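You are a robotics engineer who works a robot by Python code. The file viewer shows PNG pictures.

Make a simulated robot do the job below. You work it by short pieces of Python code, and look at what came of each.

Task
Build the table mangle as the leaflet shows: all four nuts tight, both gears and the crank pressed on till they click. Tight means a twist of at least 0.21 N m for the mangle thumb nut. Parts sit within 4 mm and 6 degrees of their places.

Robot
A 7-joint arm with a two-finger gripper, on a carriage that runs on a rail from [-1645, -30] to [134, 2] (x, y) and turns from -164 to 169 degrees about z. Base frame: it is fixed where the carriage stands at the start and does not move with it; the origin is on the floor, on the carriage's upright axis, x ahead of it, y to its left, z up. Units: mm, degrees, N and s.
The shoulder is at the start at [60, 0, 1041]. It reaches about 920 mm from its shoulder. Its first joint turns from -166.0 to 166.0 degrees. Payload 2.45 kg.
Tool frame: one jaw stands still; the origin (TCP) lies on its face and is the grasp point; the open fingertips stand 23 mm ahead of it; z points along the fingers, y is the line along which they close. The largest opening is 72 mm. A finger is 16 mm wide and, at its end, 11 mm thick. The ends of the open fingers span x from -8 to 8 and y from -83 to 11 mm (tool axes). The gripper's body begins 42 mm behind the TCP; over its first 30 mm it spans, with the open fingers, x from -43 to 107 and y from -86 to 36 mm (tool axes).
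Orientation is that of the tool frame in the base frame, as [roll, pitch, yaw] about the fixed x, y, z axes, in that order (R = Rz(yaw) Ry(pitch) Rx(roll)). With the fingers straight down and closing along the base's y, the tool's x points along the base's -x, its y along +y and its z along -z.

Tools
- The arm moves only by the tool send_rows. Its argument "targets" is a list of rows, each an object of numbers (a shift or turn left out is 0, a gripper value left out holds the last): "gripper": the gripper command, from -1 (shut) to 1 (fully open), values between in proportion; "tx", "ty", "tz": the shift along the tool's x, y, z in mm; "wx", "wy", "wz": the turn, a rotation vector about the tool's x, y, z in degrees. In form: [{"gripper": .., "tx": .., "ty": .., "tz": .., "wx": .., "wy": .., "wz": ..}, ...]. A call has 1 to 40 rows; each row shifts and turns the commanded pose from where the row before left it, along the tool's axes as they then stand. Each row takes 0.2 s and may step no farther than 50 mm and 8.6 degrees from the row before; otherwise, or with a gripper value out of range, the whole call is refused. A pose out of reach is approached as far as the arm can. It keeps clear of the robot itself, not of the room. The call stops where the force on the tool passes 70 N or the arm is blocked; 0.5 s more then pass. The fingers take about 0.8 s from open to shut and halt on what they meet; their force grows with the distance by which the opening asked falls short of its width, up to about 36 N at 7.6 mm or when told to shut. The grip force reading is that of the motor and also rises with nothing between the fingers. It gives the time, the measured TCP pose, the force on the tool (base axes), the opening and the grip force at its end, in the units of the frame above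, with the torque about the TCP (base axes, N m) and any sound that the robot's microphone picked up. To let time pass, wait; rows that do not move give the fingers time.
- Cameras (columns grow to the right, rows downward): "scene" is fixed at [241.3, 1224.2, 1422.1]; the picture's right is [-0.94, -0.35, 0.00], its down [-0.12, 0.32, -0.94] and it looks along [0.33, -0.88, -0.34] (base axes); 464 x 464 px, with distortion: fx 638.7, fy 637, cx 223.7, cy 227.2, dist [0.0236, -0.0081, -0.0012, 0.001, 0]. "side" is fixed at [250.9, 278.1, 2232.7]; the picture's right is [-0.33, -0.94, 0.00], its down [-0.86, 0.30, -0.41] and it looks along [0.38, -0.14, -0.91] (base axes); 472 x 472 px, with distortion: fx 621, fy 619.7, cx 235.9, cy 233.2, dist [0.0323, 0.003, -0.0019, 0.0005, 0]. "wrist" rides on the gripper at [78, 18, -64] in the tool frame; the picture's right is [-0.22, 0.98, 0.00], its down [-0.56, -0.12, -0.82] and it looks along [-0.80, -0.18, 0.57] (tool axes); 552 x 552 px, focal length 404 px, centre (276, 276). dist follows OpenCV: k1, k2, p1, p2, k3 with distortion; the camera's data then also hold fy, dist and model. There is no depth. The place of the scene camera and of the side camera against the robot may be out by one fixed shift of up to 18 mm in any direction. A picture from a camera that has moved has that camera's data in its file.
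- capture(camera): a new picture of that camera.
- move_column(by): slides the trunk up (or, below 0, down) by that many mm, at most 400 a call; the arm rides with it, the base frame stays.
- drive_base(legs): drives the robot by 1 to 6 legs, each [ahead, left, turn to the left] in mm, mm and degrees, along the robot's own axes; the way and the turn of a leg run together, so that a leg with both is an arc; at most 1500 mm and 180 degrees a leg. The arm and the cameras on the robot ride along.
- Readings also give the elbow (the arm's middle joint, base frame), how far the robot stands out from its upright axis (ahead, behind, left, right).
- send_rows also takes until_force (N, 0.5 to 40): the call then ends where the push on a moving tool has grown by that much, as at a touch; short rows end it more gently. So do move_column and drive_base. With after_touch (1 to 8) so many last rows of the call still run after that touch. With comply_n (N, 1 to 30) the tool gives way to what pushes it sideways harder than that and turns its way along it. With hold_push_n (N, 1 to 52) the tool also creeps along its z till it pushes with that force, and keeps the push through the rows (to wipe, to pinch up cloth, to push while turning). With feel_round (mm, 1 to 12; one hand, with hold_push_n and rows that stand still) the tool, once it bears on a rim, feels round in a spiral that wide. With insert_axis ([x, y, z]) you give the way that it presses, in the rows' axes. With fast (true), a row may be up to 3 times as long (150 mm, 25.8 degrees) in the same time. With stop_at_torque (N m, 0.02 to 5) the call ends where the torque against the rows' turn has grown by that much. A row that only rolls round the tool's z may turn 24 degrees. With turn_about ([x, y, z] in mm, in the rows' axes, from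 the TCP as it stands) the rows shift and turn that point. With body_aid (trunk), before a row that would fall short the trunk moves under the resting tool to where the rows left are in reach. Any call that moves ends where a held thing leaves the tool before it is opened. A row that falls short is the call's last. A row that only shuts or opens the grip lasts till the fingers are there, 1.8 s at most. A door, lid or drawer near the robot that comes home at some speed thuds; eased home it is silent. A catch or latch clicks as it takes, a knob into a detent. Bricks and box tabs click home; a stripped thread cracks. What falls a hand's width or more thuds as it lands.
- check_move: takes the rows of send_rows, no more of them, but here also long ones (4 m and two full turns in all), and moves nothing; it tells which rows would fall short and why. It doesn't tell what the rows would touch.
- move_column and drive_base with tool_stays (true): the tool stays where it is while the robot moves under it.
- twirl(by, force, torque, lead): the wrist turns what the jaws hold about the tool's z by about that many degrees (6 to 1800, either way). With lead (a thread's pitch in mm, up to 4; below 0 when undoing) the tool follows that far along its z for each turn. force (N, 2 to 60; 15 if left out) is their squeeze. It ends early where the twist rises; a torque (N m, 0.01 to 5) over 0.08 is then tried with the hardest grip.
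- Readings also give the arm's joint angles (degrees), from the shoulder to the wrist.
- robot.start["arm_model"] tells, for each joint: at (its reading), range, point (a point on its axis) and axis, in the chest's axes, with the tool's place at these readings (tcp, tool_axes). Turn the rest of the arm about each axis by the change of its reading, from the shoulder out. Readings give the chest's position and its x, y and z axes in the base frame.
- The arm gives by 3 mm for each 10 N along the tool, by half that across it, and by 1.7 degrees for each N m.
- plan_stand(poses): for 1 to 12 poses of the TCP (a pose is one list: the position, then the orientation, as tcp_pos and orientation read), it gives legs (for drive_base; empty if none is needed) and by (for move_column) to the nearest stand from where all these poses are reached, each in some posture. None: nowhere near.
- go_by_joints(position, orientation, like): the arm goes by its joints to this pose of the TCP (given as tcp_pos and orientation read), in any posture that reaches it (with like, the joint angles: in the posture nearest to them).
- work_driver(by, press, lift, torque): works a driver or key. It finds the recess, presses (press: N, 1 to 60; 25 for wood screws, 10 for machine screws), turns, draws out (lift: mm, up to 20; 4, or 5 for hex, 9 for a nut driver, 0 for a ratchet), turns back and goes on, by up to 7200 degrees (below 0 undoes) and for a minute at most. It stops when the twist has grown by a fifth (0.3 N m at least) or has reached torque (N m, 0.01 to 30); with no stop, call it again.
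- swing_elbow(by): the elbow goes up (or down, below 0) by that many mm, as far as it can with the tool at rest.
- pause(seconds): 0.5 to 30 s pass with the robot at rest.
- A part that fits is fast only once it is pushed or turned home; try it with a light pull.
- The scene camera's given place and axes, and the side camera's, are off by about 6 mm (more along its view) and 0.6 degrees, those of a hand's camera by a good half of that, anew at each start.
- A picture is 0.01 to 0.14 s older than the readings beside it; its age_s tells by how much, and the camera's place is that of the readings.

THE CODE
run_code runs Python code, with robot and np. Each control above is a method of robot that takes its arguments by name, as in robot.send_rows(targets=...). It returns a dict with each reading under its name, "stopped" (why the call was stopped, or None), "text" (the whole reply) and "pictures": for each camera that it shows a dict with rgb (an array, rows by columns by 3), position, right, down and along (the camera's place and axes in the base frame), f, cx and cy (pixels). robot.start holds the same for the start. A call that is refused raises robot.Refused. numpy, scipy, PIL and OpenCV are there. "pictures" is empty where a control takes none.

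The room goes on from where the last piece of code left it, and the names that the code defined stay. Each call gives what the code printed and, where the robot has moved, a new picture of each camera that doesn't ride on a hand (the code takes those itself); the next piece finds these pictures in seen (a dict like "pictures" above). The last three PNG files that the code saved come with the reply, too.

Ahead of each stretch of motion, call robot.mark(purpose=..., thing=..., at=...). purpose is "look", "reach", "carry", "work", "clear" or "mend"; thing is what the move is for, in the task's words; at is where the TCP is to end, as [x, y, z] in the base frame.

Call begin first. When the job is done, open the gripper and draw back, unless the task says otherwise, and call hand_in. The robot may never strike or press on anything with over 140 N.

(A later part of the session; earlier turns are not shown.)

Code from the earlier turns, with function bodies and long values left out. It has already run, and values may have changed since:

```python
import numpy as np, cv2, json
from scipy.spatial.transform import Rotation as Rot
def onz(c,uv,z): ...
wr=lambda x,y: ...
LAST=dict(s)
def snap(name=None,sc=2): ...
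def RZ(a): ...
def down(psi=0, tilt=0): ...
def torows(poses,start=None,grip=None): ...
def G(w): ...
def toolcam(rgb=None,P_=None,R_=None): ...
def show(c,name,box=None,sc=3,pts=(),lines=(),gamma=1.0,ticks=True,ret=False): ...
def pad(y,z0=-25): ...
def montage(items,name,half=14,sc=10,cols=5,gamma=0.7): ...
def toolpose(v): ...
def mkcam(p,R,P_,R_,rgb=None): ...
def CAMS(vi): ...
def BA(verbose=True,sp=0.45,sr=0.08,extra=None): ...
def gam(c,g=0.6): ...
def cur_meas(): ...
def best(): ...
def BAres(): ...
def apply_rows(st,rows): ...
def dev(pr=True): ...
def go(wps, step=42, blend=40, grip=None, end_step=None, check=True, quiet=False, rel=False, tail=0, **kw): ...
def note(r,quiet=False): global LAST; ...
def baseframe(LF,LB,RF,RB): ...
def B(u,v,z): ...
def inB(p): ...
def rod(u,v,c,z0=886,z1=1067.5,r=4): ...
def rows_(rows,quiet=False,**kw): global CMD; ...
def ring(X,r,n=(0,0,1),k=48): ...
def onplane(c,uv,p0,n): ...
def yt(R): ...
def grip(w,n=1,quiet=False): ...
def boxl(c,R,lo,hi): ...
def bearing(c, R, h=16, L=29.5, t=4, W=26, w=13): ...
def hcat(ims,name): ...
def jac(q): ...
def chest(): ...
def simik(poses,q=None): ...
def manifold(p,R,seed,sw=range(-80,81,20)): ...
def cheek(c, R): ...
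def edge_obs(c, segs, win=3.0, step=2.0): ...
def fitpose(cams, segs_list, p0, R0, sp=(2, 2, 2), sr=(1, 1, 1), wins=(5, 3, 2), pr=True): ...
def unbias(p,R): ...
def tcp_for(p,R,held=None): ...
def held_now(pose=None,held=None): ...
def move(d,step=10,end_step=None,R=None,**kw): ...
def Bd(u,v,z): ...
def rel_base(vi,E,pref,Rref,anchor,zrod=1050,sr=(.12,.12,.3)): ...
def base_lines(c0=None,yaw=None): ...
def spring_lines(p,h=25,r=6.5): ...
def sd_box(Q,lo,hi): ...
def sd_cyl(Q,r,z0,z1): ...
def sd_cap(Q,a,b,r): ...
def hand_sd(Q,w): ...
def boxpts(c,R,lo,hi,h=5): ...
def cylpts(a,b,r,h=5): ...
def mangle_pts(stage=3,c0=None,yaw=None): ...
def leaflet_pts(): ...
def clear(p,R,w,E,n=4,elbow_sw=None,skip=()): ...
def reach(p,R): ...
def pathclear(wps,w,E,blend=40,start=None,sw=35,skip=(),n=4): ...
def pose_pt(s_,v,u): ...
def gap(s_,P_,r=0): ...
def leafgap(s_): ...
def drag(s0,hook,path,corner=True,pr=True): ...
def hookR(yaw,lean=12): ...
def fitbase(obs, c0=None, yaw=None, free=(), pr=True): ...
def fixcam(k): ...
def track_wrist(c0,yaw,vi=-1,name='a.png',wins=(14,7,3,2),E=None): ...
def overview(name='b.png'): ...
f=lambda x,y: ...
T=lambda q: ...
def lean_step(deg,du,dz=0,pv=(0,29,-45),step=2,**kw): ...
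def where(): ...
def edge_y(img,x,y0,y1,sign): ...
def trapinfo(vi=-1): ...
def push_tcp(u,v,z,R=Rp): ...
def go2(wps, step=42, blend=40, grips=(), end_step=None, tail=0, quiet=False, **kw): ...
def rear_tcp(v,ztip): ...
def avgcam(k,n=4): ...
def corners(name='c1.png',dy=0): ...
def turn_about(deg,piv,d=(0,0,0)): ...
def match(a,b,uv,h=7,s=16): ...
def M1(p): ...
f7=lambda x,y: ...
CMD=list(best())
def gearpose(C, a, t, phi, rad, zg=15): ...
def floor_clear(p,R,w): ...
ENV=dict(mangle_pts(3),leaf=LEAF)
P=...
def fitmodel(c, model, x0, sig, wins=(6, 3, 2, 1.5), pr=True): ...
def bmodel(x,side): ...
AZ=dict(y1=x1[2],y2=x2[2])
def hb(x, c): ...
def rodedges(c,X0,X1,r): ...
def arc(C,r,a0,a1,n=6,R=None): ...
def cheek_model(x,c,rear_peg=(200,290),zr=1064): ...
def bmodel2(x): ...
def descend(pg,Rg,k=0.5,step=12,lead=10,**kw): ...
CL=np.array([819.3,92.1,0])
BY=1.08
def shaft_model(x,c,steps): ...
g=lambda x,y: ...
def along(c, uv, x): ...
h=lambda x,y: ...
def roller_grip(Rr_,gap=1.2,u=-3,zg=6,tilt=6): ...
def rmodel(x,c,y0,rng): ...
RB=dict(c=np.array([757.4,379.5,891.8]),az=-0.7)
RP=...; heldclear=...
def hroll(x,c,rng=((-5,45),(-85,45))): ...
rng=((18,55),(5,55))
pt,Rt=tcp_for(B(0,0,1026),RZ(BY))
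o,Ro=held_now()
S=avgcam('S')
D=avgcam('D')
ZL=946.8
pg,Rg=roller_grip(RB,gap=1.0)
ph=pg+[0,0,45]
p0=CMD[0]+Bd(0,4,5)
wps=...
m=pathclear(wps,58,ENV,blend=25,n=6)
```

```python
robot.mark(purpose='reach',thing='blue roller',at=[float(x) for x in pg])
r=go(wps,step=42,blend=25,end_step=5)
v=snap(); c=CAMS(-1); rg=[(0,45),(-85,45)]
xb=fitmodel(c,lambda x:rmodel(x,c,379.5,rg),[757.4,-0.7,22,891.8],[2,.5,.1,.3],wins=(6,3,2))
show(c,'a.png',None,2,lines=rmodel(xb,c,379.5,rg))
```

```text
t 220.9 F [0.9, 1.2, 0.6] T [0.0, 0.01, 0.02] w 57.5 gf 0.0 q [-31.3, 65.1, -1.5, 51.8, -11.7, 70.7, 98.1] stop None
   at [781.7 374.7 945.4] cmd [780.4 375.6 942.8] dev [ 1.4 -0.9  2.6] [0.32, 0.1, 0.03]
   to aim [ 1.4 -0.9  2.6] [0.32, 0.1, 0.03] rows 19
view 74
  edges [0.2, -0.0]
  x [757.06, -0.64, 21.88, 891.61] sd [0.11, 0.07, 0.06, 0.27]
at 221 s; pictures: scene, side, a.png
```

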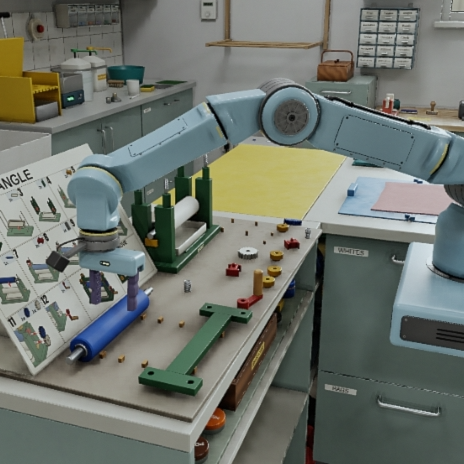

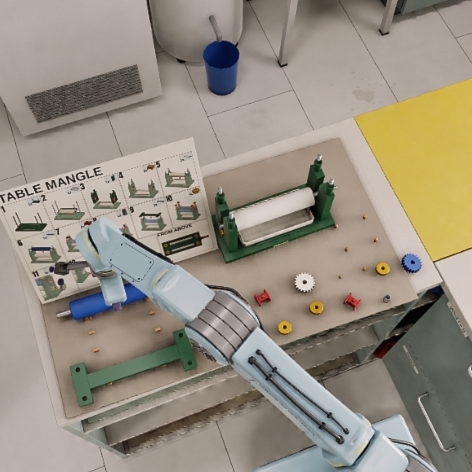

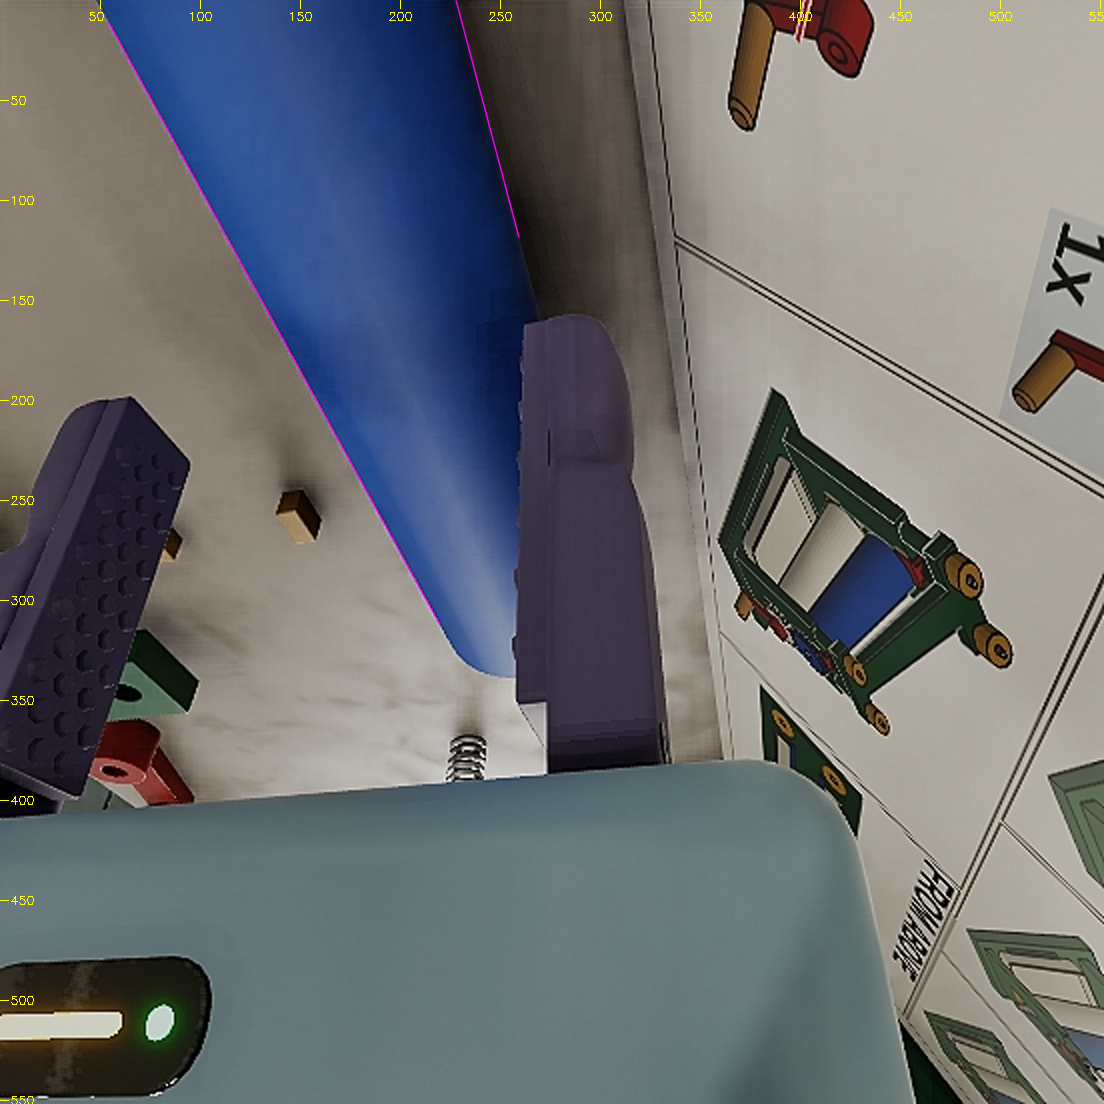

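```python
RB=dict(c=np.array([757.1,379.5,891.8]),az=-0.65)
pg,Rg=roller_grip(RB,gap=1.0,u=-2); t=pg-np.array([1.0,-0.3,1.8])
r=go([(t+[0.5,0,22],Rg),(t,Rg)],step=16,blend=5,end_step=3); p,R=best(); o0=R.inv().apply(RB['c']-p); print('centre in tool',o0)
if abs(o0[1]+23)<2 and np.linalg.norm(LAST['contact_force'])<4:
    r=rows_([dict(gripper=-1)]); p,R=best(); o0=R.inv().apply(RB['c']-p); print('centre in tool',o0)
    robot.mark(purpose='carry',thing='blue roller',at=[float(x) for x in B(-2,22,997)])
    HELD=(np.array([o0[0],-21.8,o0[2]]),R.inv()*RZ(R.apply([0,1,0])[1]*57.3))
    pt,Rt=tcp_for(B(0,0,1026),RZ(BY))
    wps=[(CMD[0]+[0,0,60],CMD[1]),(np.array([782,330,1105.]),CMD[1])]
    r=go(wps,step=36,blend=30,end_step=14)
    v=snap(); c=CAMS(-1); xh=fitmodel(c,lambda x:hroll(x,c,rng),[0,0,0,0],[1,1,1,2],wins=(6,3,2))
    if np.abs(xh).max()<1.5 and LAST['width']>42:
        wps=[(pt+[-18,60,78],Rt),(pt+[0,0,74],Rt),(pt+[0,0,30],Rt),(pt,Rt)]
        if heldclear(wps,RP,ENV,blend=25)>5:
            r=go([(p-np.array([1.2,-0.4,1.5]),R) for p,R in wps],step=36,blend=25,end_step=3)
            v=snap(); o,Ro=held_now(); print('ends',inB(o+Ro.apply([0,115,0])),inB(o+Ro.apply([0,-115,0])))
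S=avgcam('S'); D=avgcam('D')
hcat([show(S,None,(115,150,225,260),8,ret=True,gamma=0.7),show(D,None,(205,150,355,260),7,ret=True,gamma=0.8)],'c2.png')
```

```text
t 222.1 F [0.6, 0.2, -0.8] T [0.02, -0.01, 0.02] w 57.5 gf 0.2 q [-31.3, 68.9, -1.3, 51.7, -10.0, 66.2, 99.3] stop None
   at [781.7 376.  899.8] cmd [779.1 376.9 896. ] dev [ 2.7 -1.   3.8] [0.29, 0.13, -0.02]
   to aim [ 2.7 -1.   3.8] [0.29, 0.13, -0.02] rows 4
centre in tool [  2.4 -24.7   8.3]
t 223.2 F [-6.8, -1.1, 1.6] T [-0.01, 0.03, 0.02] w 43.7 gf 35.7 q [-31.4, 68.7, -1.3, 52.3, -9.9, 65.8, 99.4] stop None
   > mean force: [-4.38, -1.02, 0.67]
   at [779.5 376.6 899.8] cmd [779.1 376.9 896. ] dev [ 0.4 -0.3  3.8] [0.2, 0.19, 0.01]
centre in tool [  1.8 -22.4   8.3]
t 225.4 F [0.5, -0.3, -6.2] T [-0.02, -0.09, 0.0] w 43.7 gf 35.6 q [-28.1, 52.7, -2.2, 49.5, -18.9, 89.6, 89.3] stop None
   at [ 785.4  328.7 1107.8] cmd [ 782.  330. 1105.] dev [ 3.4 -1.3  2.8] [0.1, 0.14, 0.11]
   to aim [ 3.4 -1.3  2.8] [0.1, 0.14, 0.11] rows 8
view 75
  edges [0.0, 0.0]
  x [-0.15, -0.55, -0.01, -0.11] sd [0.19, 0.26, 0.32, 0.49]
   held clear [(8.0, ('body', 'cheekL'), np.float64(1.0)), (8.0, ('body', 'cheekR'), np.float64(1.0)), (8.4, ('collar', 'cheekL'), np.float64(1.0)), (8.4, ('collar', 'cheekR'), np.float64(1.0)), (10.1, ('body', 'rodL'), np.float64(0.34))]
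t 228.8 F [1.0, 0.4, -5.9] T [-0.02, -0.15, 0.01] w 43.7 gf 35.7 q [4.0, 52.8, -0.8, 62.4, -14.1, 77.5, 59.8] stop None
   at [ 841.8  -27.7 1033.3] cmd [ 842.1  -25.2 1032.5] dev [-0.3 -2.4  0.8] [0.24, -0.09, -0.35]
   to aim [-0.3 -2.4  0.8] [0.24, -0.08, -0.35] rows 15
view 76
ends [ 113.1   -0.8 1025.7] [-116.9   -2.2 1024.8]
at 229 s; pictures: scene, side, c2.png
```

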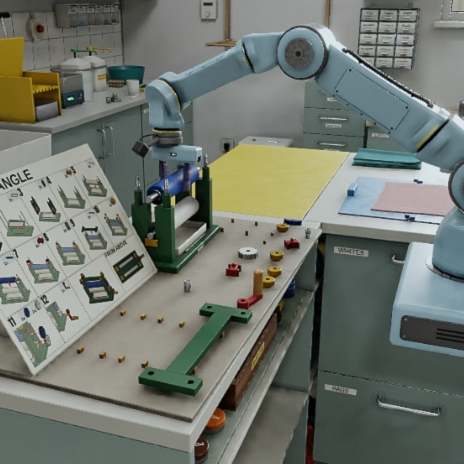

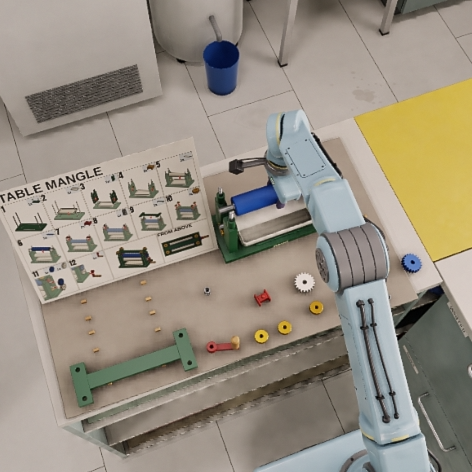

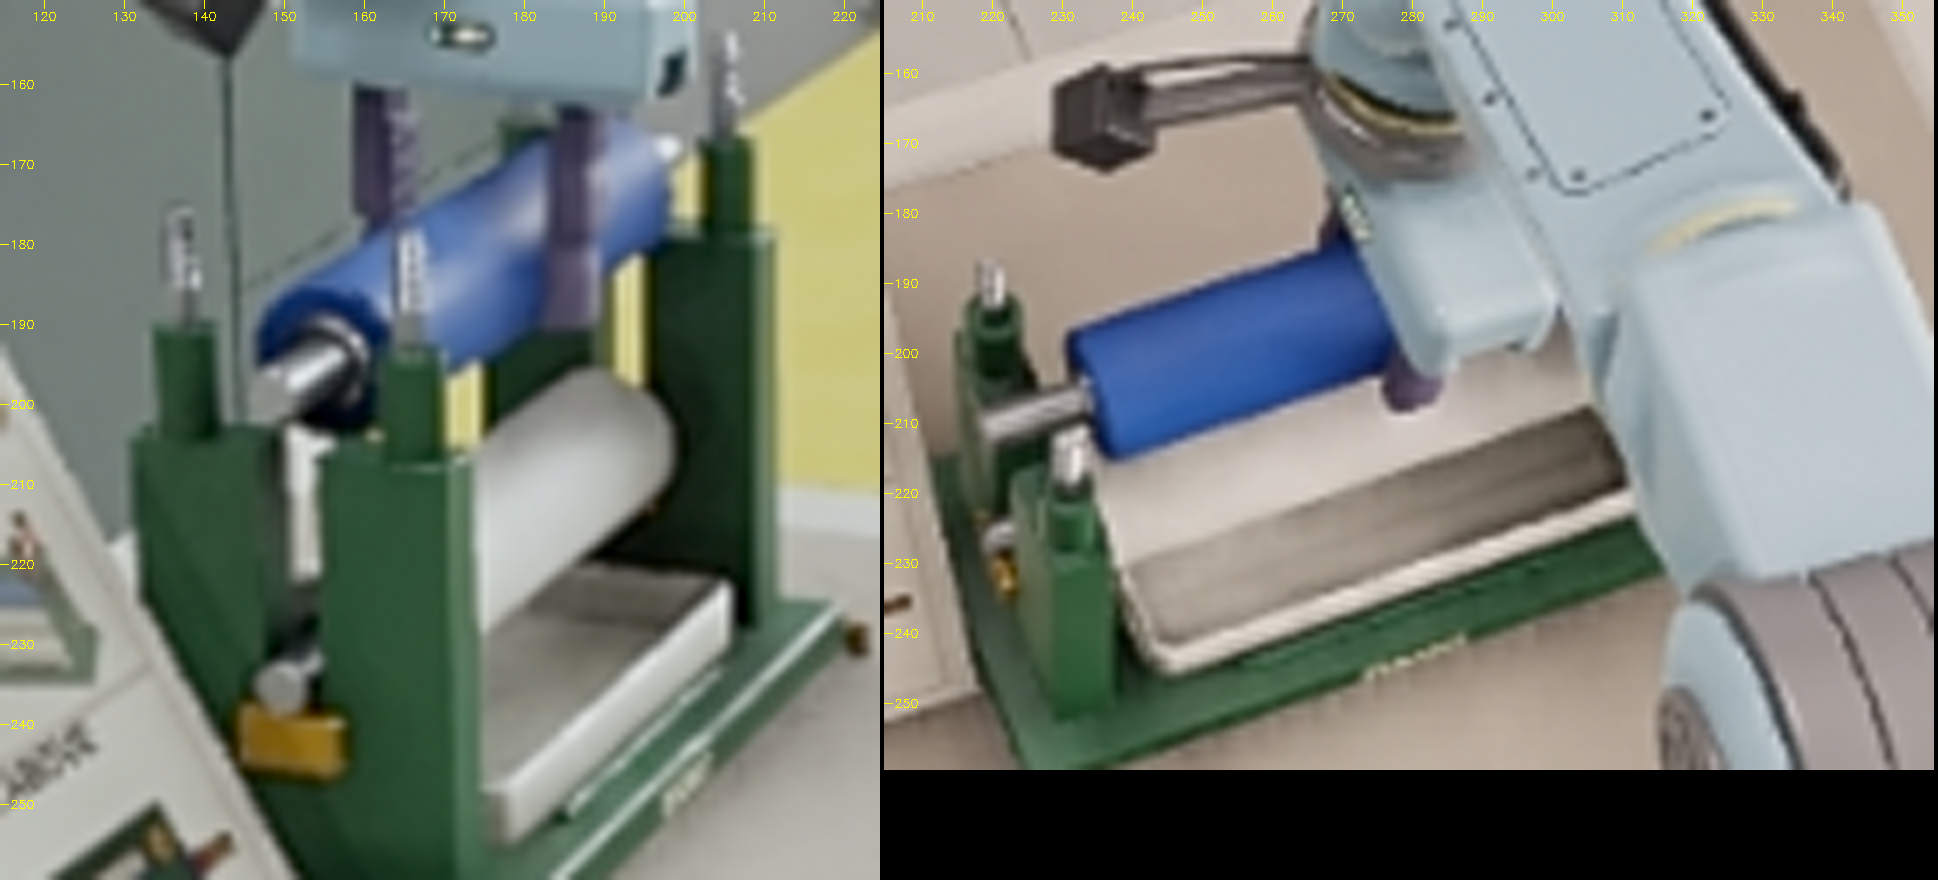

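```python
R1=RZ(0.25)*CMD[1]
r=go([(CMD[0]+Bd(1.3,1.2,-7),R1),(CMD[0]+Bd(1.3,1.2,-38),R1)],step=5,blend=3,end_step=2,until_force=8)
v=snap(); o,Ro=held_now(); print('ends',inB(o+Ro.apply([0,115,0])),inB(o+Ro.apply([0,-115,0])))
S=avgcam('S'); D=avgcam('D')
hcat([show(S,None,(115,160,225,270),8,ret=True,gamma=0.7),show(D,None,(205,160,355,270),7,ret=True,gamma=0.8)],'c2.png')
```

```text
t 230.7 F [-1.5, 0.0, 1.6] T [-0.07, 0.06, 0.27] w 43.7 gf 36.5 q [3.8, 55.5, -0.9, 63.2, -12.9, 73.7, 60.5] stop None
   at [843.6 -26.2 998.2] cmd [843.3 -23.9 994.5] dev [ 0.3 -2.3  3.7] [-0.11, 0.29, -0.23]
   to aim [ 0.3 -2.3  3.7] [-0.12, 0.29, -0.23] rows 8
view 77
ends [114.4   0.2 990.1] [-115.6    0.3  990.5]
at 231 s; pictures: scene, side, c2.png
```

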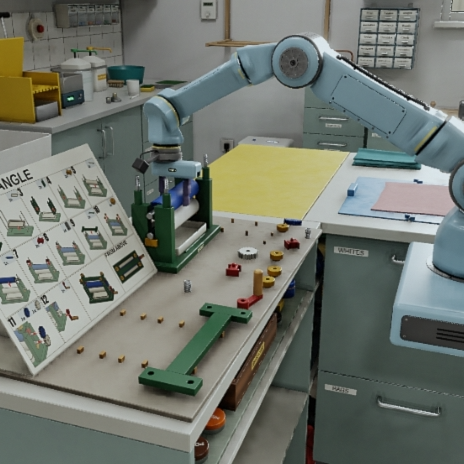

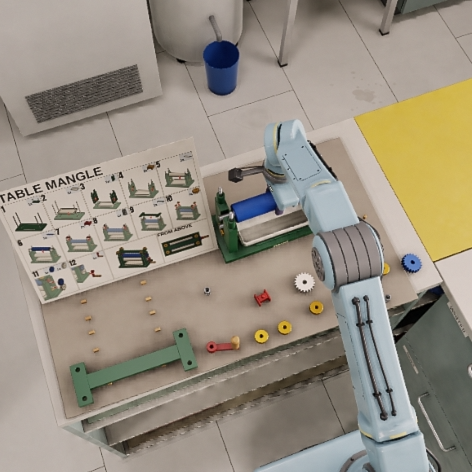

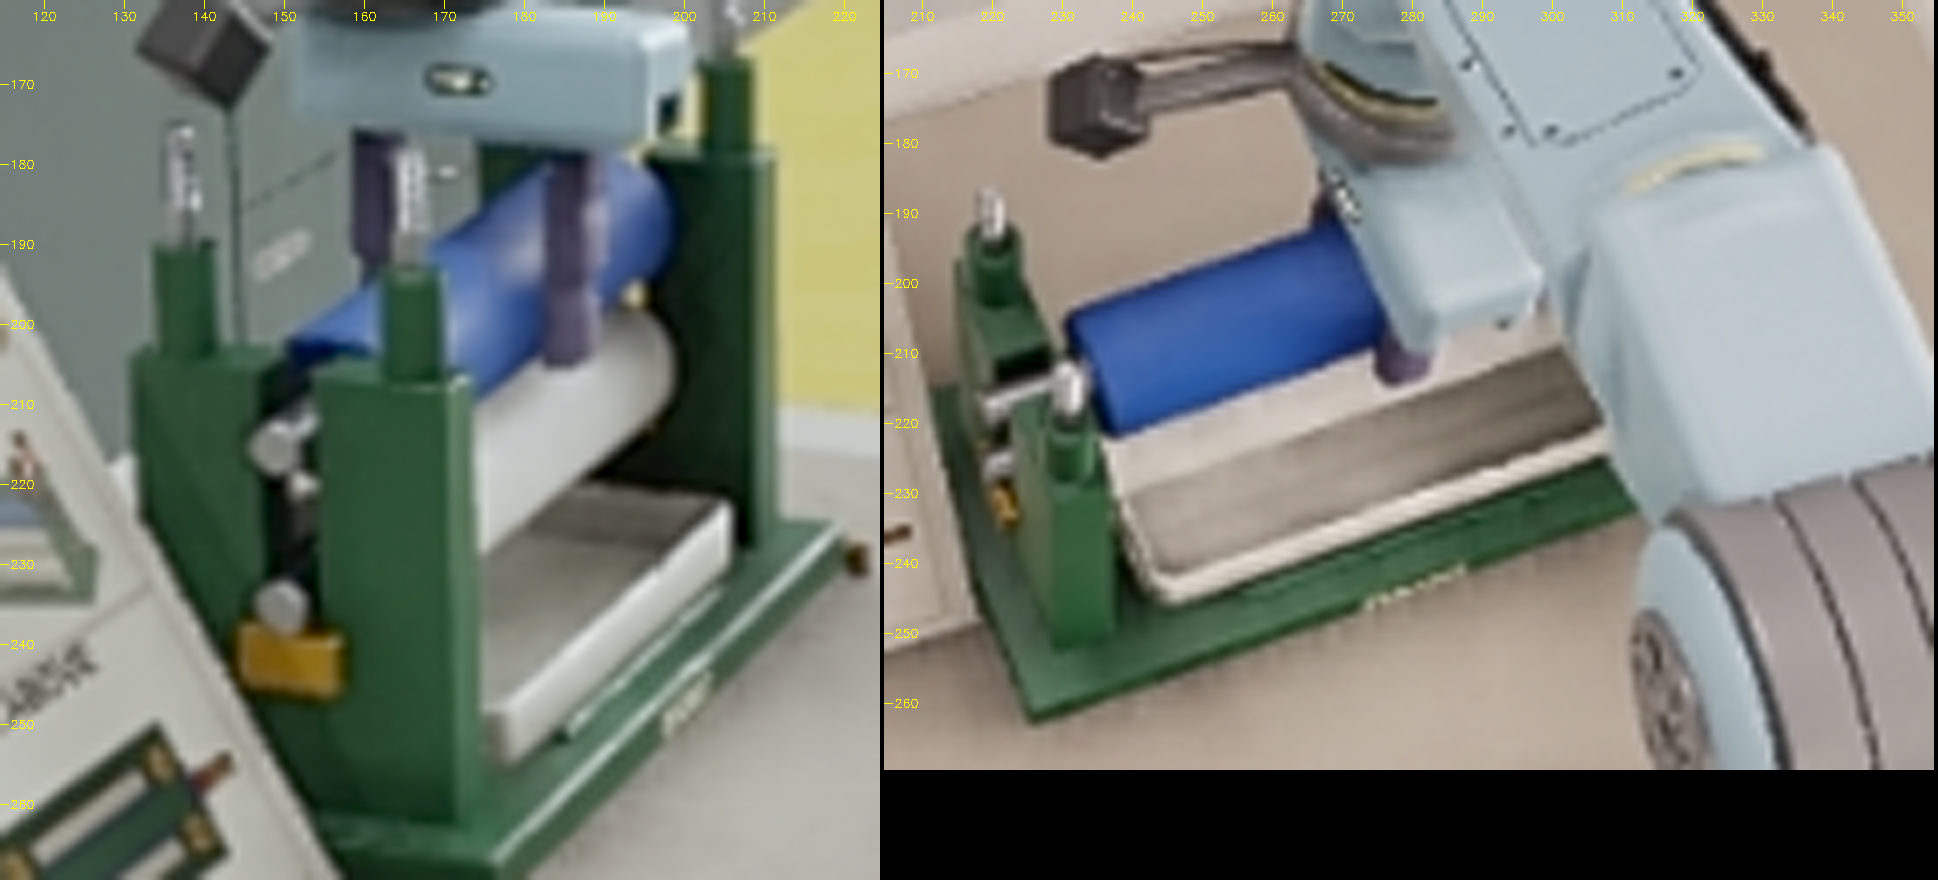

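```python
ZU=990.6
robot.mark(purpose='clear',thing='blue roller',at=[846,-25,1060])
r=rows_([dict(gripper=G(58))])
ENV['rollB']=np.vstack([cylpts(B(-97,0,ZU),B(97,0,ZU),22),cylpts(B(-143.5,0,ZU),B(131,0,ZU),7)])
c=CAMS(57); print([onz(c,wr(*q),884.4) for q in((104,182),(192,318),(52,325))],onz(c,wr(66,286),891.5))
AZ['r1']=98.0
Rg=down(AZ['r1']-90); pg=P['r1']+Rg.apply([0,14.5+1.6,0])+[0,0,32.4]; ph=pg+[0,0,30]
p0=CMD[0]+Bd(0,4,5)
wps=[(p0+[0,0,10],CMD[1]),(p0+[0,0,62],CMD[1]),(np.array([740,0,1065.]),down(-45,3)),(ph+[8,-8,55],down(4)),(ph,Rg)]
m=pathclear(wps[1:],58,ENV,blend=25,n=6,start=wps[0])
if m>=2:
    robot.mark(purpose='reach',thing='red bearing',at=[float(x) for x in pg])
    r=go2(wps,step=42,blend=25,end_step=5,grips=[(0.5,G(38))])
    v=snap(); c=CAMS(-1)
    x2=fitmodel(c,bmodel2,[*P['r1'][:2],AZ['r1']],[2,2,3],wins=(7,4,3,2))
    show(c,'a.png',None,2,lines=bmodel2(x2),gamma=0.7)
```

```text
t 231.7 F [0.5, 0.2, -0.1] T [0.03, 0.02, -0.02] w 57.5 gf 0.0 q [3.8, 55.5, -0.9, 63.2, -12.9, 73.7, 60.5] stop None
   > mean force: [-0.32, 0.13, -1.08]
   at [843.8 -26.2 998.4] cmd [843.3 -23.9 994.5] dev [ 0.5 -2.3  3.9] [-0.11, 0.22, -0.24]
[array([632. ,  75.4, 884.4]), array([658.4,  82. , 884.4]), array([662.3,  55.4, 884.4])] [647.3  66.  891.5]
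   clear [(4, ('fix', 'rollB'), np.float64(0.0)), (10, ('mov', 'rollB'), np.float64(0.0)), (19, ('cam', 'rodL'), np.float64(0.0)), (25, ('fix', 'rollW'), np.float64(0.0)), (29, ('mov', 'rollW'), np.float64(0.0)), (36, ('body', 'rollB'), np.float64(0.0))] reach 673
t 235.9 F [-0.1, -0.3, 0.5] T [-0.04, 0.0, -0.01] w 37.5 gf 0.1 q [2.4, 40.8, 15.8, 114.6, -29.9, 32.1, 13.0] stop None
   at [645.5  78.1 933.6] cmd [646.   80.2 931.9] dev [-0.5 -2.1  1.7] [0.2, 0.21, -0.1]
   to aim [-0.5 -2.1  1.7] [0.2, 0.21, -0.1] rows 19
view 78
  edges [0.3, -0.4, -0.7, 0.3, 1.0, -0.6, -0.7, -0.4, 0.3]
  x [648.92, 63.67, 99.29] sd [0.12, 0.09, 0.68]
at 236 s; pictures: scene, side, a.png
```

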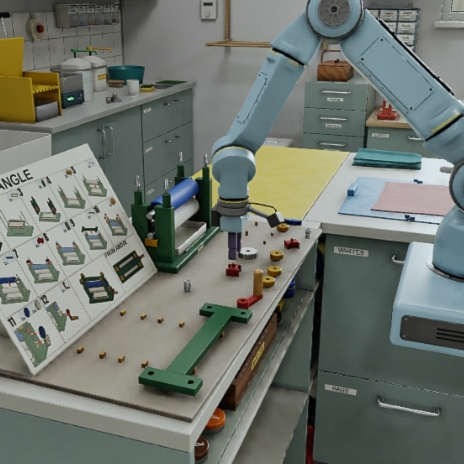

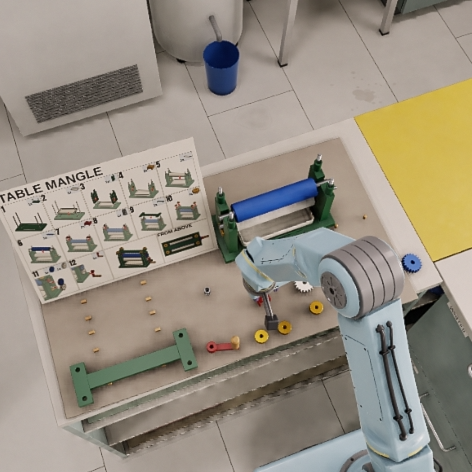

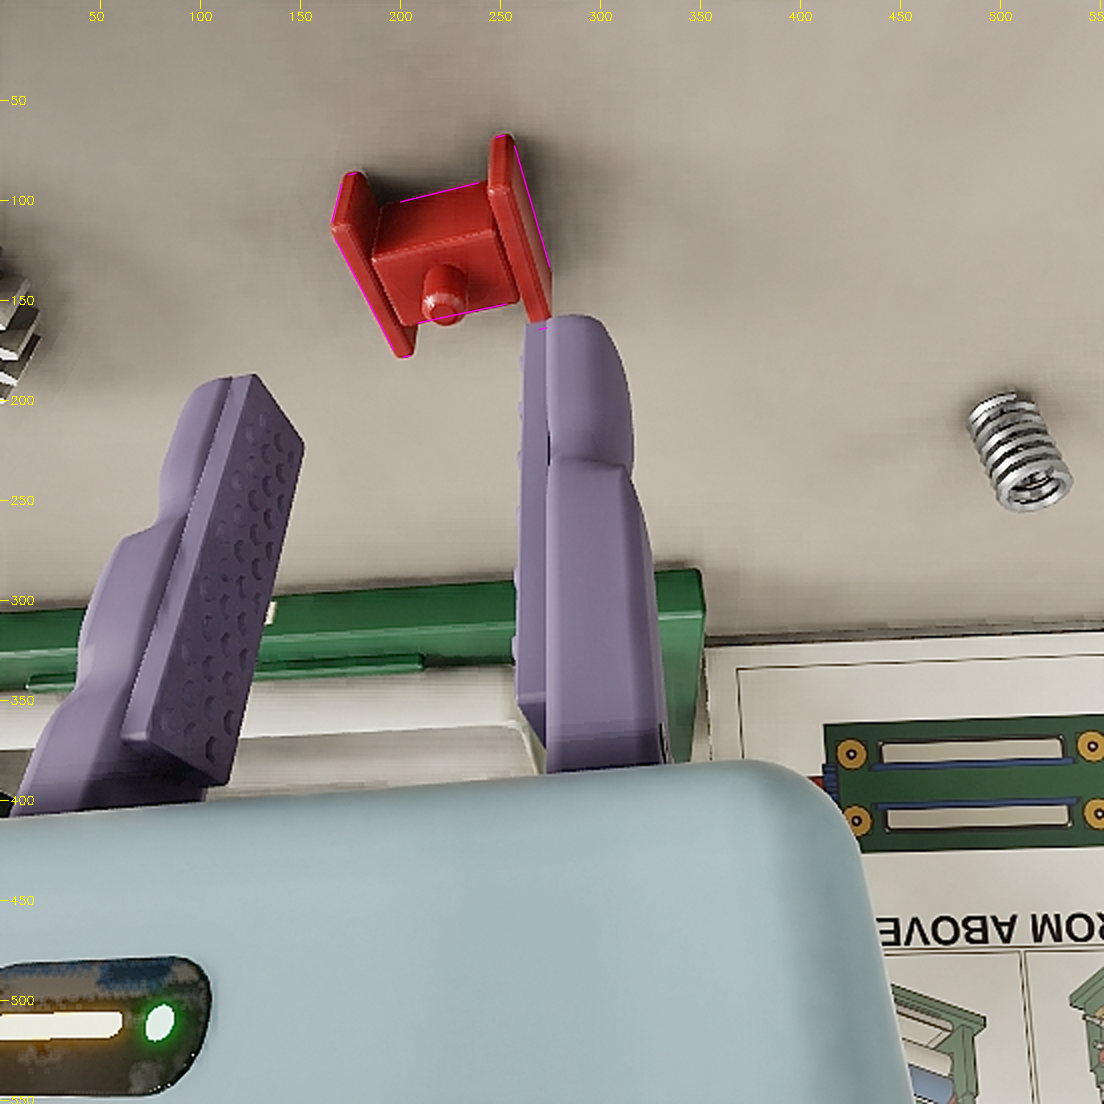

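```python
P['r1']=np.array([*x2[:2],869.5]); AZ['r1']=x2[2]
def take_bearing(k,depth=6.0):
    global HELD
    Rg=down(AZ[k]-90); pg=P[k]+Rg.apply([0,14.5+1.7,0])+[0,0,14.9+23-depth]
    r=descend(pg,Rg,k=0.8,until_force=8); p,R=best(); o0=R.inv().apply(P[k]-p); print('part in tool',o0)
    if r['stopped'] or not(-18.5<o0[1]<-14.4): return False
    dz=o0[2]-(14.9+23-depth); rows=[]
    if dz>0.9: rows=torows([(CMD[0]-[0,0,dz],CMD[1])],start=tuple(CMD))
    rows_(rows+[dict(gripper=G(23.5))]); snap(); c=CAMS(-1); o0=c['tR'].inv().apply(P[k]-c['tp'])
    xh=fitmodel(c,lambda x:hb(x,c),[o0[0],-14.4,o0[2],0,0,0],[1.5,1,.4,1,1,1],wins=(4,3,2))
    show(c,'b2.png',(100,80,360,300),3,gamma=0.7,lines=hb(xh,c))
    HELD=(xh[:3],Rot.from_rotvec(np.radians(xh[3:6]))*Rot.from_matrix([[0,1,0],[1,0,0],[0,0,-1]]))
    return LAST['width']>27
if take_bearing('r1'):
    pt,Rt=tcp_for(CL+[0,0,1021],RZ(BY+90))
    wps=[(CMD[0]+[0,0,70],CMD[1]),(np.array([720,90,1108.]),down(4)),(pt+[-16,0,72],Rt),(pt+[0,0,45],Rt),(pt,Rt)]
    if pathclear(wps,29,ENV,blend=20,n=6)>5:
        robot.mark(purpose='carry',thing='red bearing',at=[float(x) for x in pt-[0,0,17]])
        r=go([(p-np.array([1.0,-0.8,1.5]),R) for p,R in wps],step=40,blend=20,end_step=3)
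        v=snap('a.png'); print('held',inB(held_now()[0]))
```

```text
t 237.7 F [0.1, -0.3, 1.2] T [0.01, -0.01, 0.02] w 37.5 gf 0.0 q [0.7, 44.8, 13.8, 114.0, -30.5, 28.0, 14.8] stop None
   at [647.6  81.2 902.2] cmd [646.7  81.3 900.1] dev [ 1.  -0.1  2.2] [0.23, 0.35, -0.36]
   to aim [ 1.  -0.1  2.2] [0.23, 0.35, -0.36] rows 4
part in tool [  1.3 -17.6  32.6]
t 238.7 F [0.8, 0.4, -0.1] T [0.02, -0.01, 0.03] w 28.4 gf 21.2 q [0.7, 44.7, 13.7, 114.2, -30.5, 27.8, 14.8] stop None
   > mean force: [-0.09, 0.11, 0.15]
   at [646.1  81.2 901.7] cmd [646.7  81.3 900.1] dev [-0.5 -0.1  1.6] [0.24, 0.39, -0.35]
view 79
  edges [0.5, -0.1, -0.6, 0.2, 0.6, -0.8, -0.9, 0.3]
  x [0.45, -14.26, 31.89, -0.0, 0.14, 0.19] sd [0.27, 0.2, 0.3, 0.85, 0.89, 0.67]
   clear [(17, ('mov', 'rollB'), np.float64(1.0)), (18, ('mov', 'cheekL'), np.float64(1.0)), (19, ('fix', 'cheekL'), np.float64(1.0)), (23, ('mov', 'rodL'), np.float64(0.92)), (24, ('fix', 'rodL'), np.float64(0.88)), (27, ('body', 'rodL'), np.float64(1.0))] reach 661
t 241.7 F [-0.6, 0.6, -0.2] T [0.01, -0.02, -0.02] w 28.4 gf 21.3 q [-0.5, 49.7, 17.4, 67.4, -36.0, 76.3, -4.4] stop None
   at [ 818.7  105.2 1052.9] cmd [ 818.4  107.2 1051.4] dev [ 0.4 -2.   1.5] [0.13, -0.14, 0.06]
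   to aim [ 0.4 -2.   1.5] [0.13, -0.14, 0.06] rows 13
view 80
held [ 114.4   -0.6 1021. ]
at 242 s; pictures: scene, side, b2.png, a.png
```

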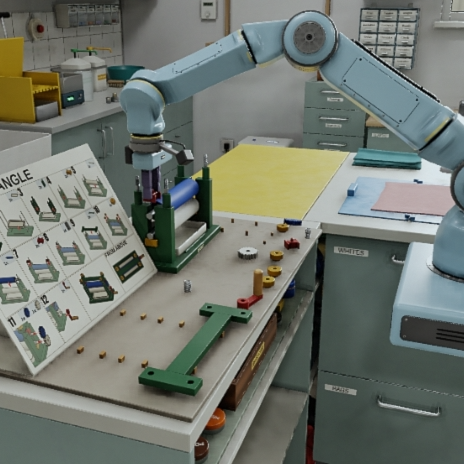

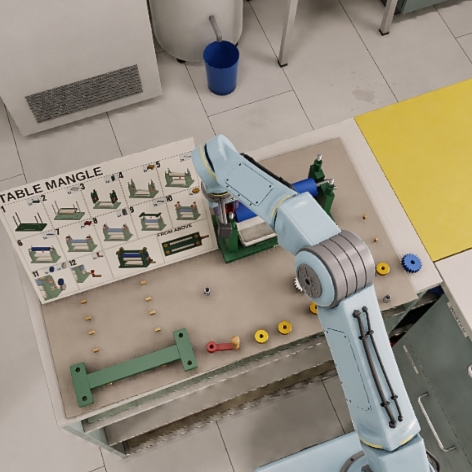

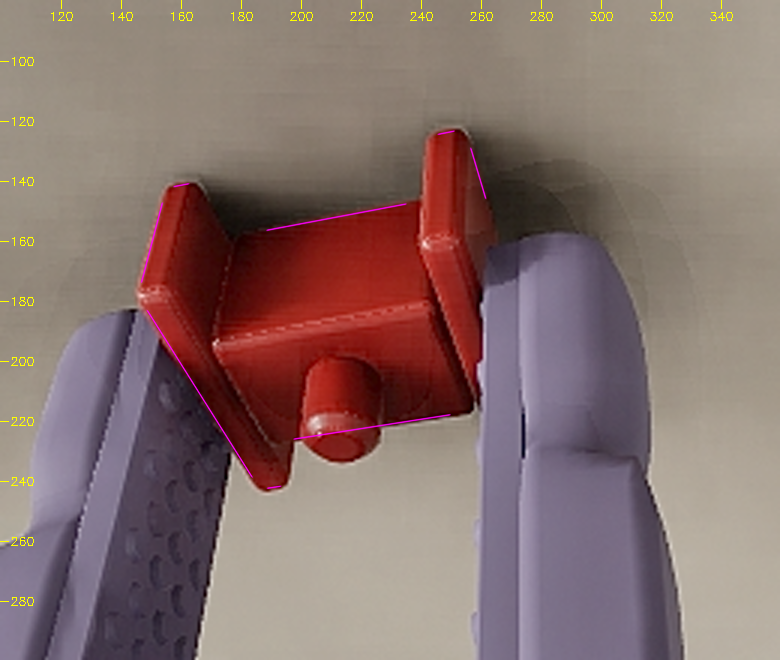

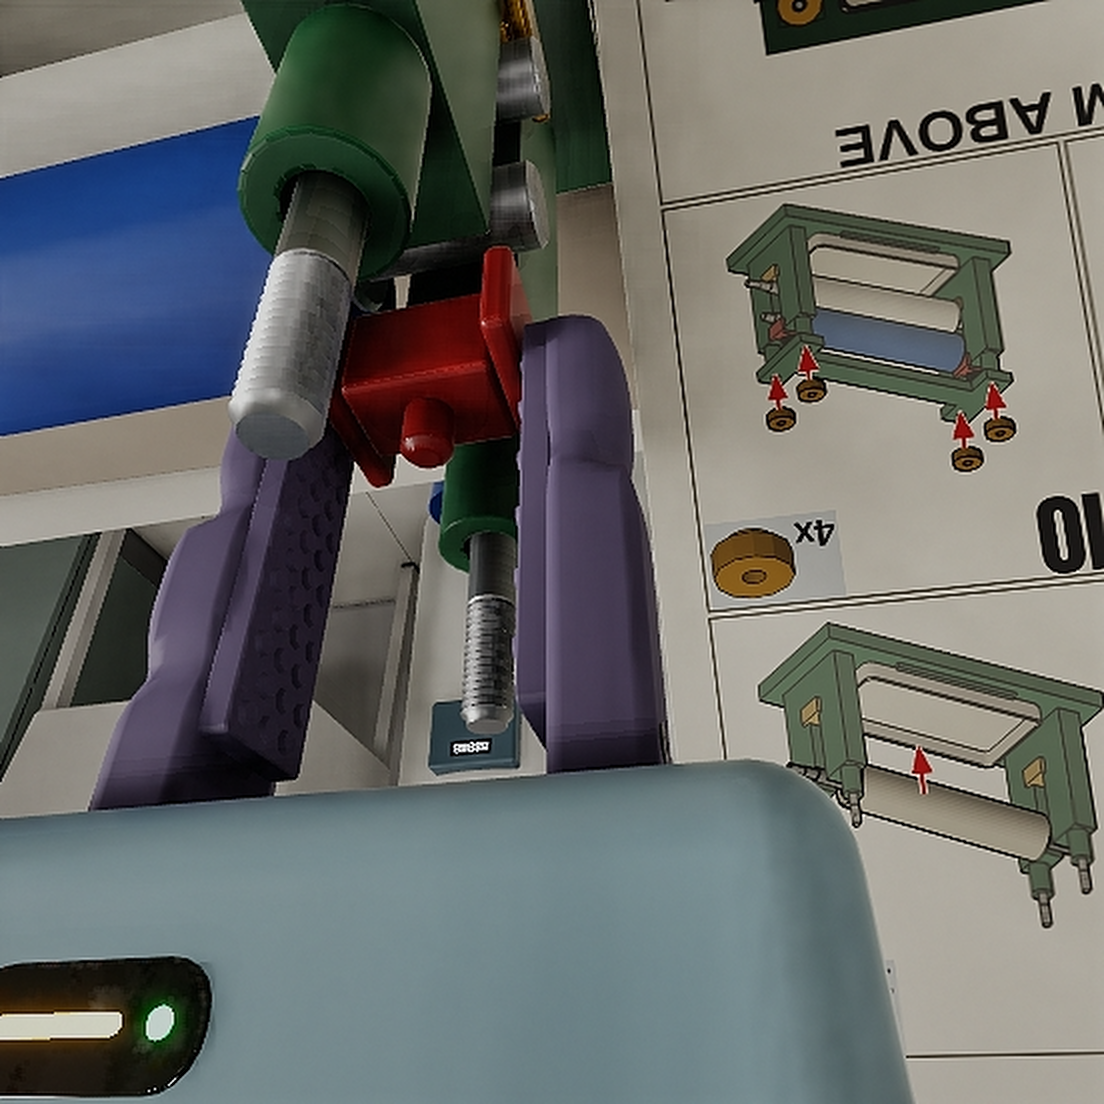

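```python
def seat_bearing(Cc,ztcp=1036.8):
    c=CAMS(-1); m_=lambda x:[s_ for i,s_ in enumerate(cheek_model(x,c)) if i not in(1,4,5)]
    xl=fitmodel(c,m_,[Cc[0],Cc[1],BY,1010.3,1039,8.93,8,19.55,3.95,925],[1,1,.2,.3,.3,.05,.1,.1,.05,1],wins=(4,3,2))
    C2=np.array([xl[0],xl[1],0]); C2=(C2*2+Cc)/3; o=held_now()[0]; d=C2-o; d[2]=ztcp-best()[0][2]; print('shift',d)
    r=go([(CMD[0]+[d[0],d[1],-5],CMD[1]),(CMD[0]+d,CMD[1])],step=4,blend=2,end_step=2,until_force=5)
    print('held',inB(held_now()[0])); return r
r=seat_bearing(CL)
if not r['stopped'] and held_now()[0][2]<1007:
    robot.mark(purpose='clear',thing='red bearing',at=[float(x) for x in CMD[0]+[0,0,60]])
    rows=torows([(CMD[0]+Bd(2,0,0),CMD[1]),(CMD[0]+Bd(4,0,0.5),CMD[1])],start=tuple(CMD)); rows[0]['gripper']=G(38)
    r=rows_(rows+[{}])
v=snap(); c=CAMS(-1)
a=show(c,None,(130,60,340,300),4,gamma=0.6,ret=True); S=avgcam('S'); b=show(S,None,(110,170,200,270),10,gamma=0.8,ret=True); hcat([a,b],'a.png')
```

```text
edges [0.0, 0.3, 1.2, -0.3, -0.1, -0.8, -0.2, 1.3, 0.7, 0.1, -0.1, 0.8, 0.6, 0.1, -1.3, -1.8, 0.0, 1.1, 1.3, 1.0, 1.0, 1.9, 0.8, 0.3, -0.3]
  x [819.0, 90.98, 0.85, 1010.2, 1038.85, 8.92, 8.03, 19.51, 3.95, 925.0] sd [0.12, 0.07, 0.09, 0.25, 0.23, 0.04, 0.09, 0.09, 0.04, 1.0]
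shift [  0.4   0.4 -16.1]
t 243.5 F [-2.6, -1.0, 0.5] T [-0.04, 0.09, -0.03] w 28.4 gf 21.1 q [-0.8, 50.6, 17.1, 67.8, -35.8, 75.0, -3.5] stop stopped in row 5: the force on the tool changed by as much as was asked; the commanded pose now lies on the row's line, as far along as the tool got
   > stopped in row 5: the force on the tool changed by as much as was asked; the commanded pose now lies on the row's line, as far along as the tool got
   at [ 818.7  107.  1040.4] cmd [ 818.7  107.5 1040.4] dev [ 0.  -0.5  0. ] [-0.13, 0.05, -0.21]
   to aim [ 0.  -0.5  5. ] [-0.13, 0.05, -0.21] rows 5
held [ 116.1   -0.7 1008.5]
view 81
at 244 s; pictures: scene, side, a.png
```

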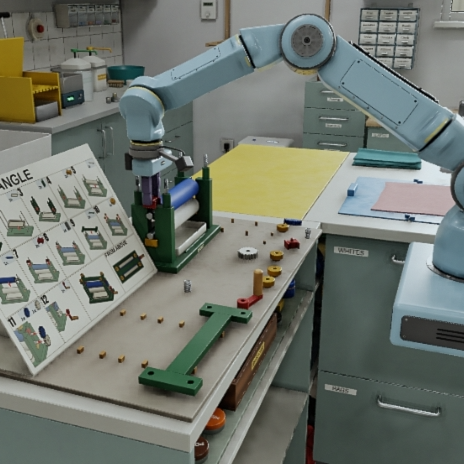

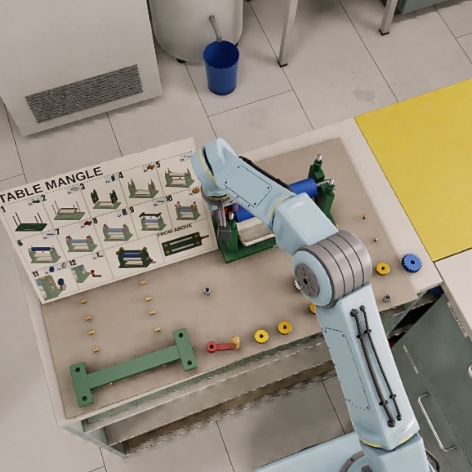

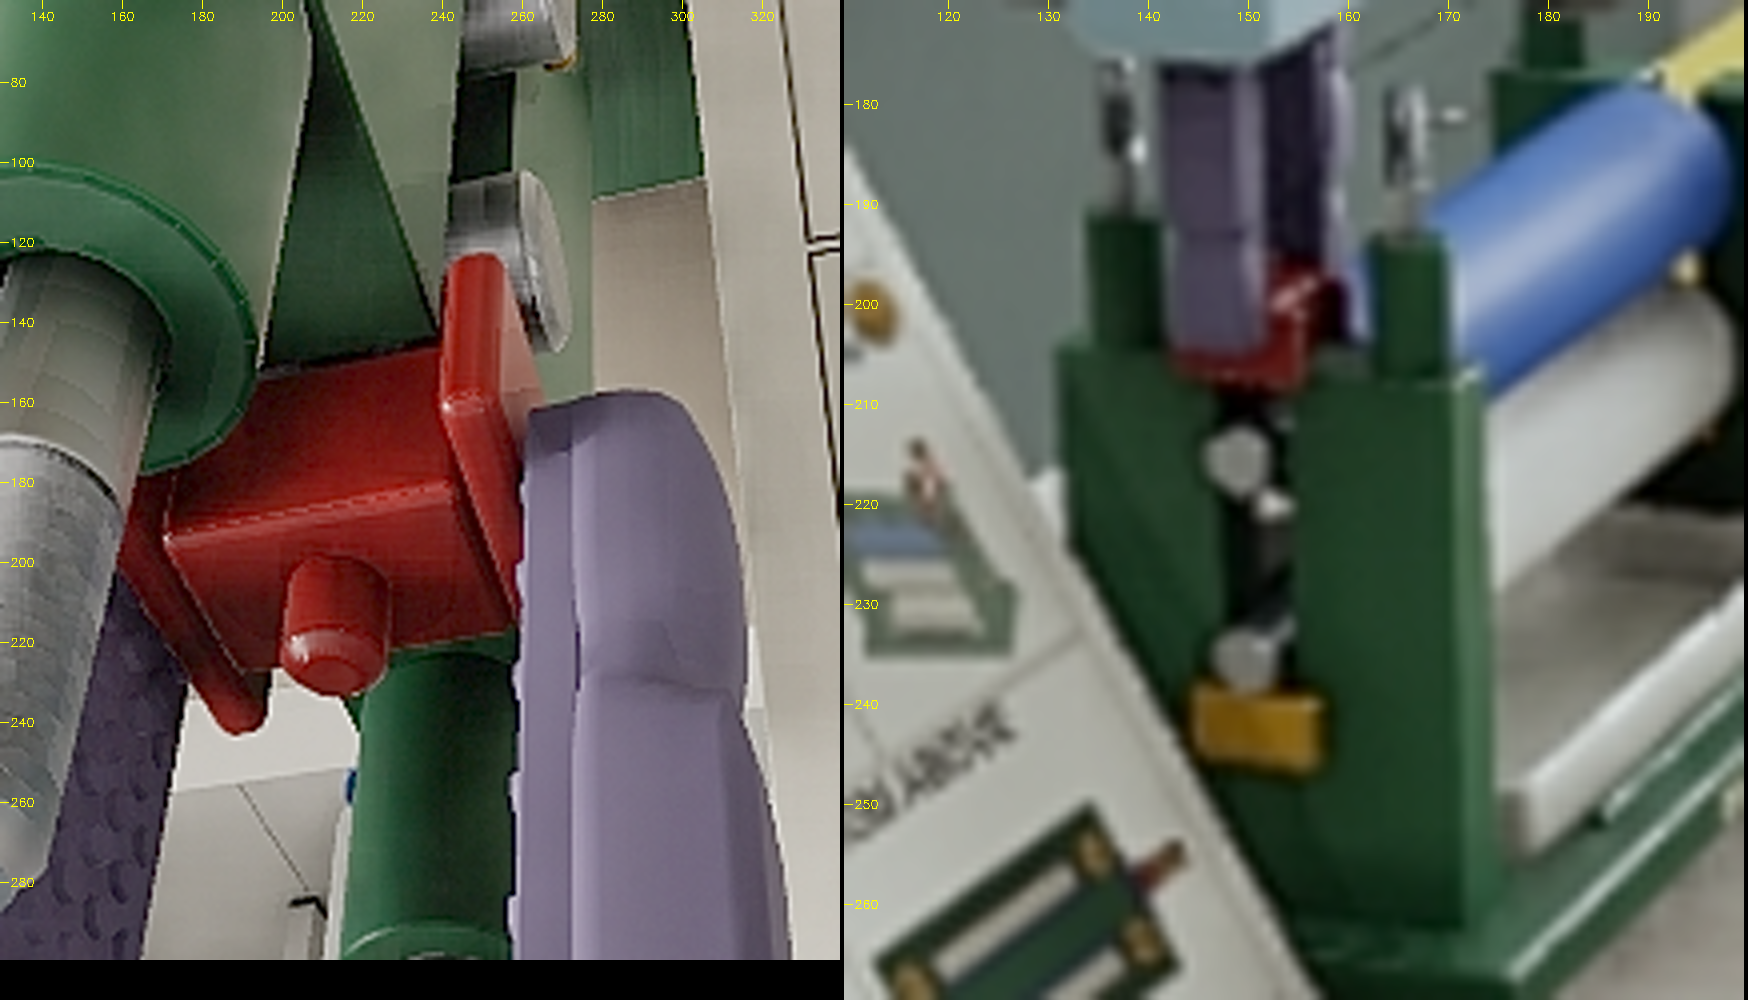

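```python
r=go([(CMD[0]+Bd(-1.8,-0.5,-0.5),CMD[1]),(CMD[0]+Bd(-1.8,-0.5,-4.2),CMD[1])],step=2.5,blend=0.5,end_step=2,until_force=6)
print('held',inB(held_now()[0]))
if not r['stopped'] and held_now()[0][2]<1007:
    robot.mark(purpose='clear',thing='red bearing',at=[float(x) for x in CMD[0]+[0,0,60]])
    rows=torows([(CMD[0]+Bd(2,0,0),CMD[1]),(CMD[0]+Bd(4,0,0.5),CMD[1])],start=tuple(CMD)); rows[0]['gripper']=G(38)
    r=rows_(rows+[{}])
v=snap(); c=CAMS(-1)
a=show(c,None,(130,60,340,300),4,gamma=0.6,ret=True); S=avgcam('S'); b=show(S,None,(110,170,200,270),10,gamma=0.8,ret=True); hcat([a,b],'a.png')
```

```text
t 244.4 F [-3.1, -0.3, 1.3] T [-0.02, 0.07, -0.05] w 28.4 gf 21.1 q [-0.7, 50.8, 17.1, 68.1, -35.6, 74.4, -3.3] stop None
   at [ 819.4  106.2 1036. ] cmd [ 818.3  105.7 1036.2] dev [ 1.2  0.4 -0.1] [-0.05, 0.03, -0.16]
   to aim [ 1.2  0.4 -0.1] [-0.05, 0.03, -0.16] rows 3
held [ 115.3    0.  1004.1]
t 245.1 F [0.0, 0.0, -0.5] T [-0.01, 0.01, -0.02] w 37.8 gf 0.0 q [-1.1, 50.8, 17.1, 68.0, -35.6, 74.4, -3.0] stop None
   at [ 818.9  109.4 1036. ] cmd [ 818.2  109.7 1036.7] dev [ 0.7 -0.3 -0.6] [-0.1, 0.01, -0.23]
view 82
at 245 s; pictures: scene, side, a.png
```

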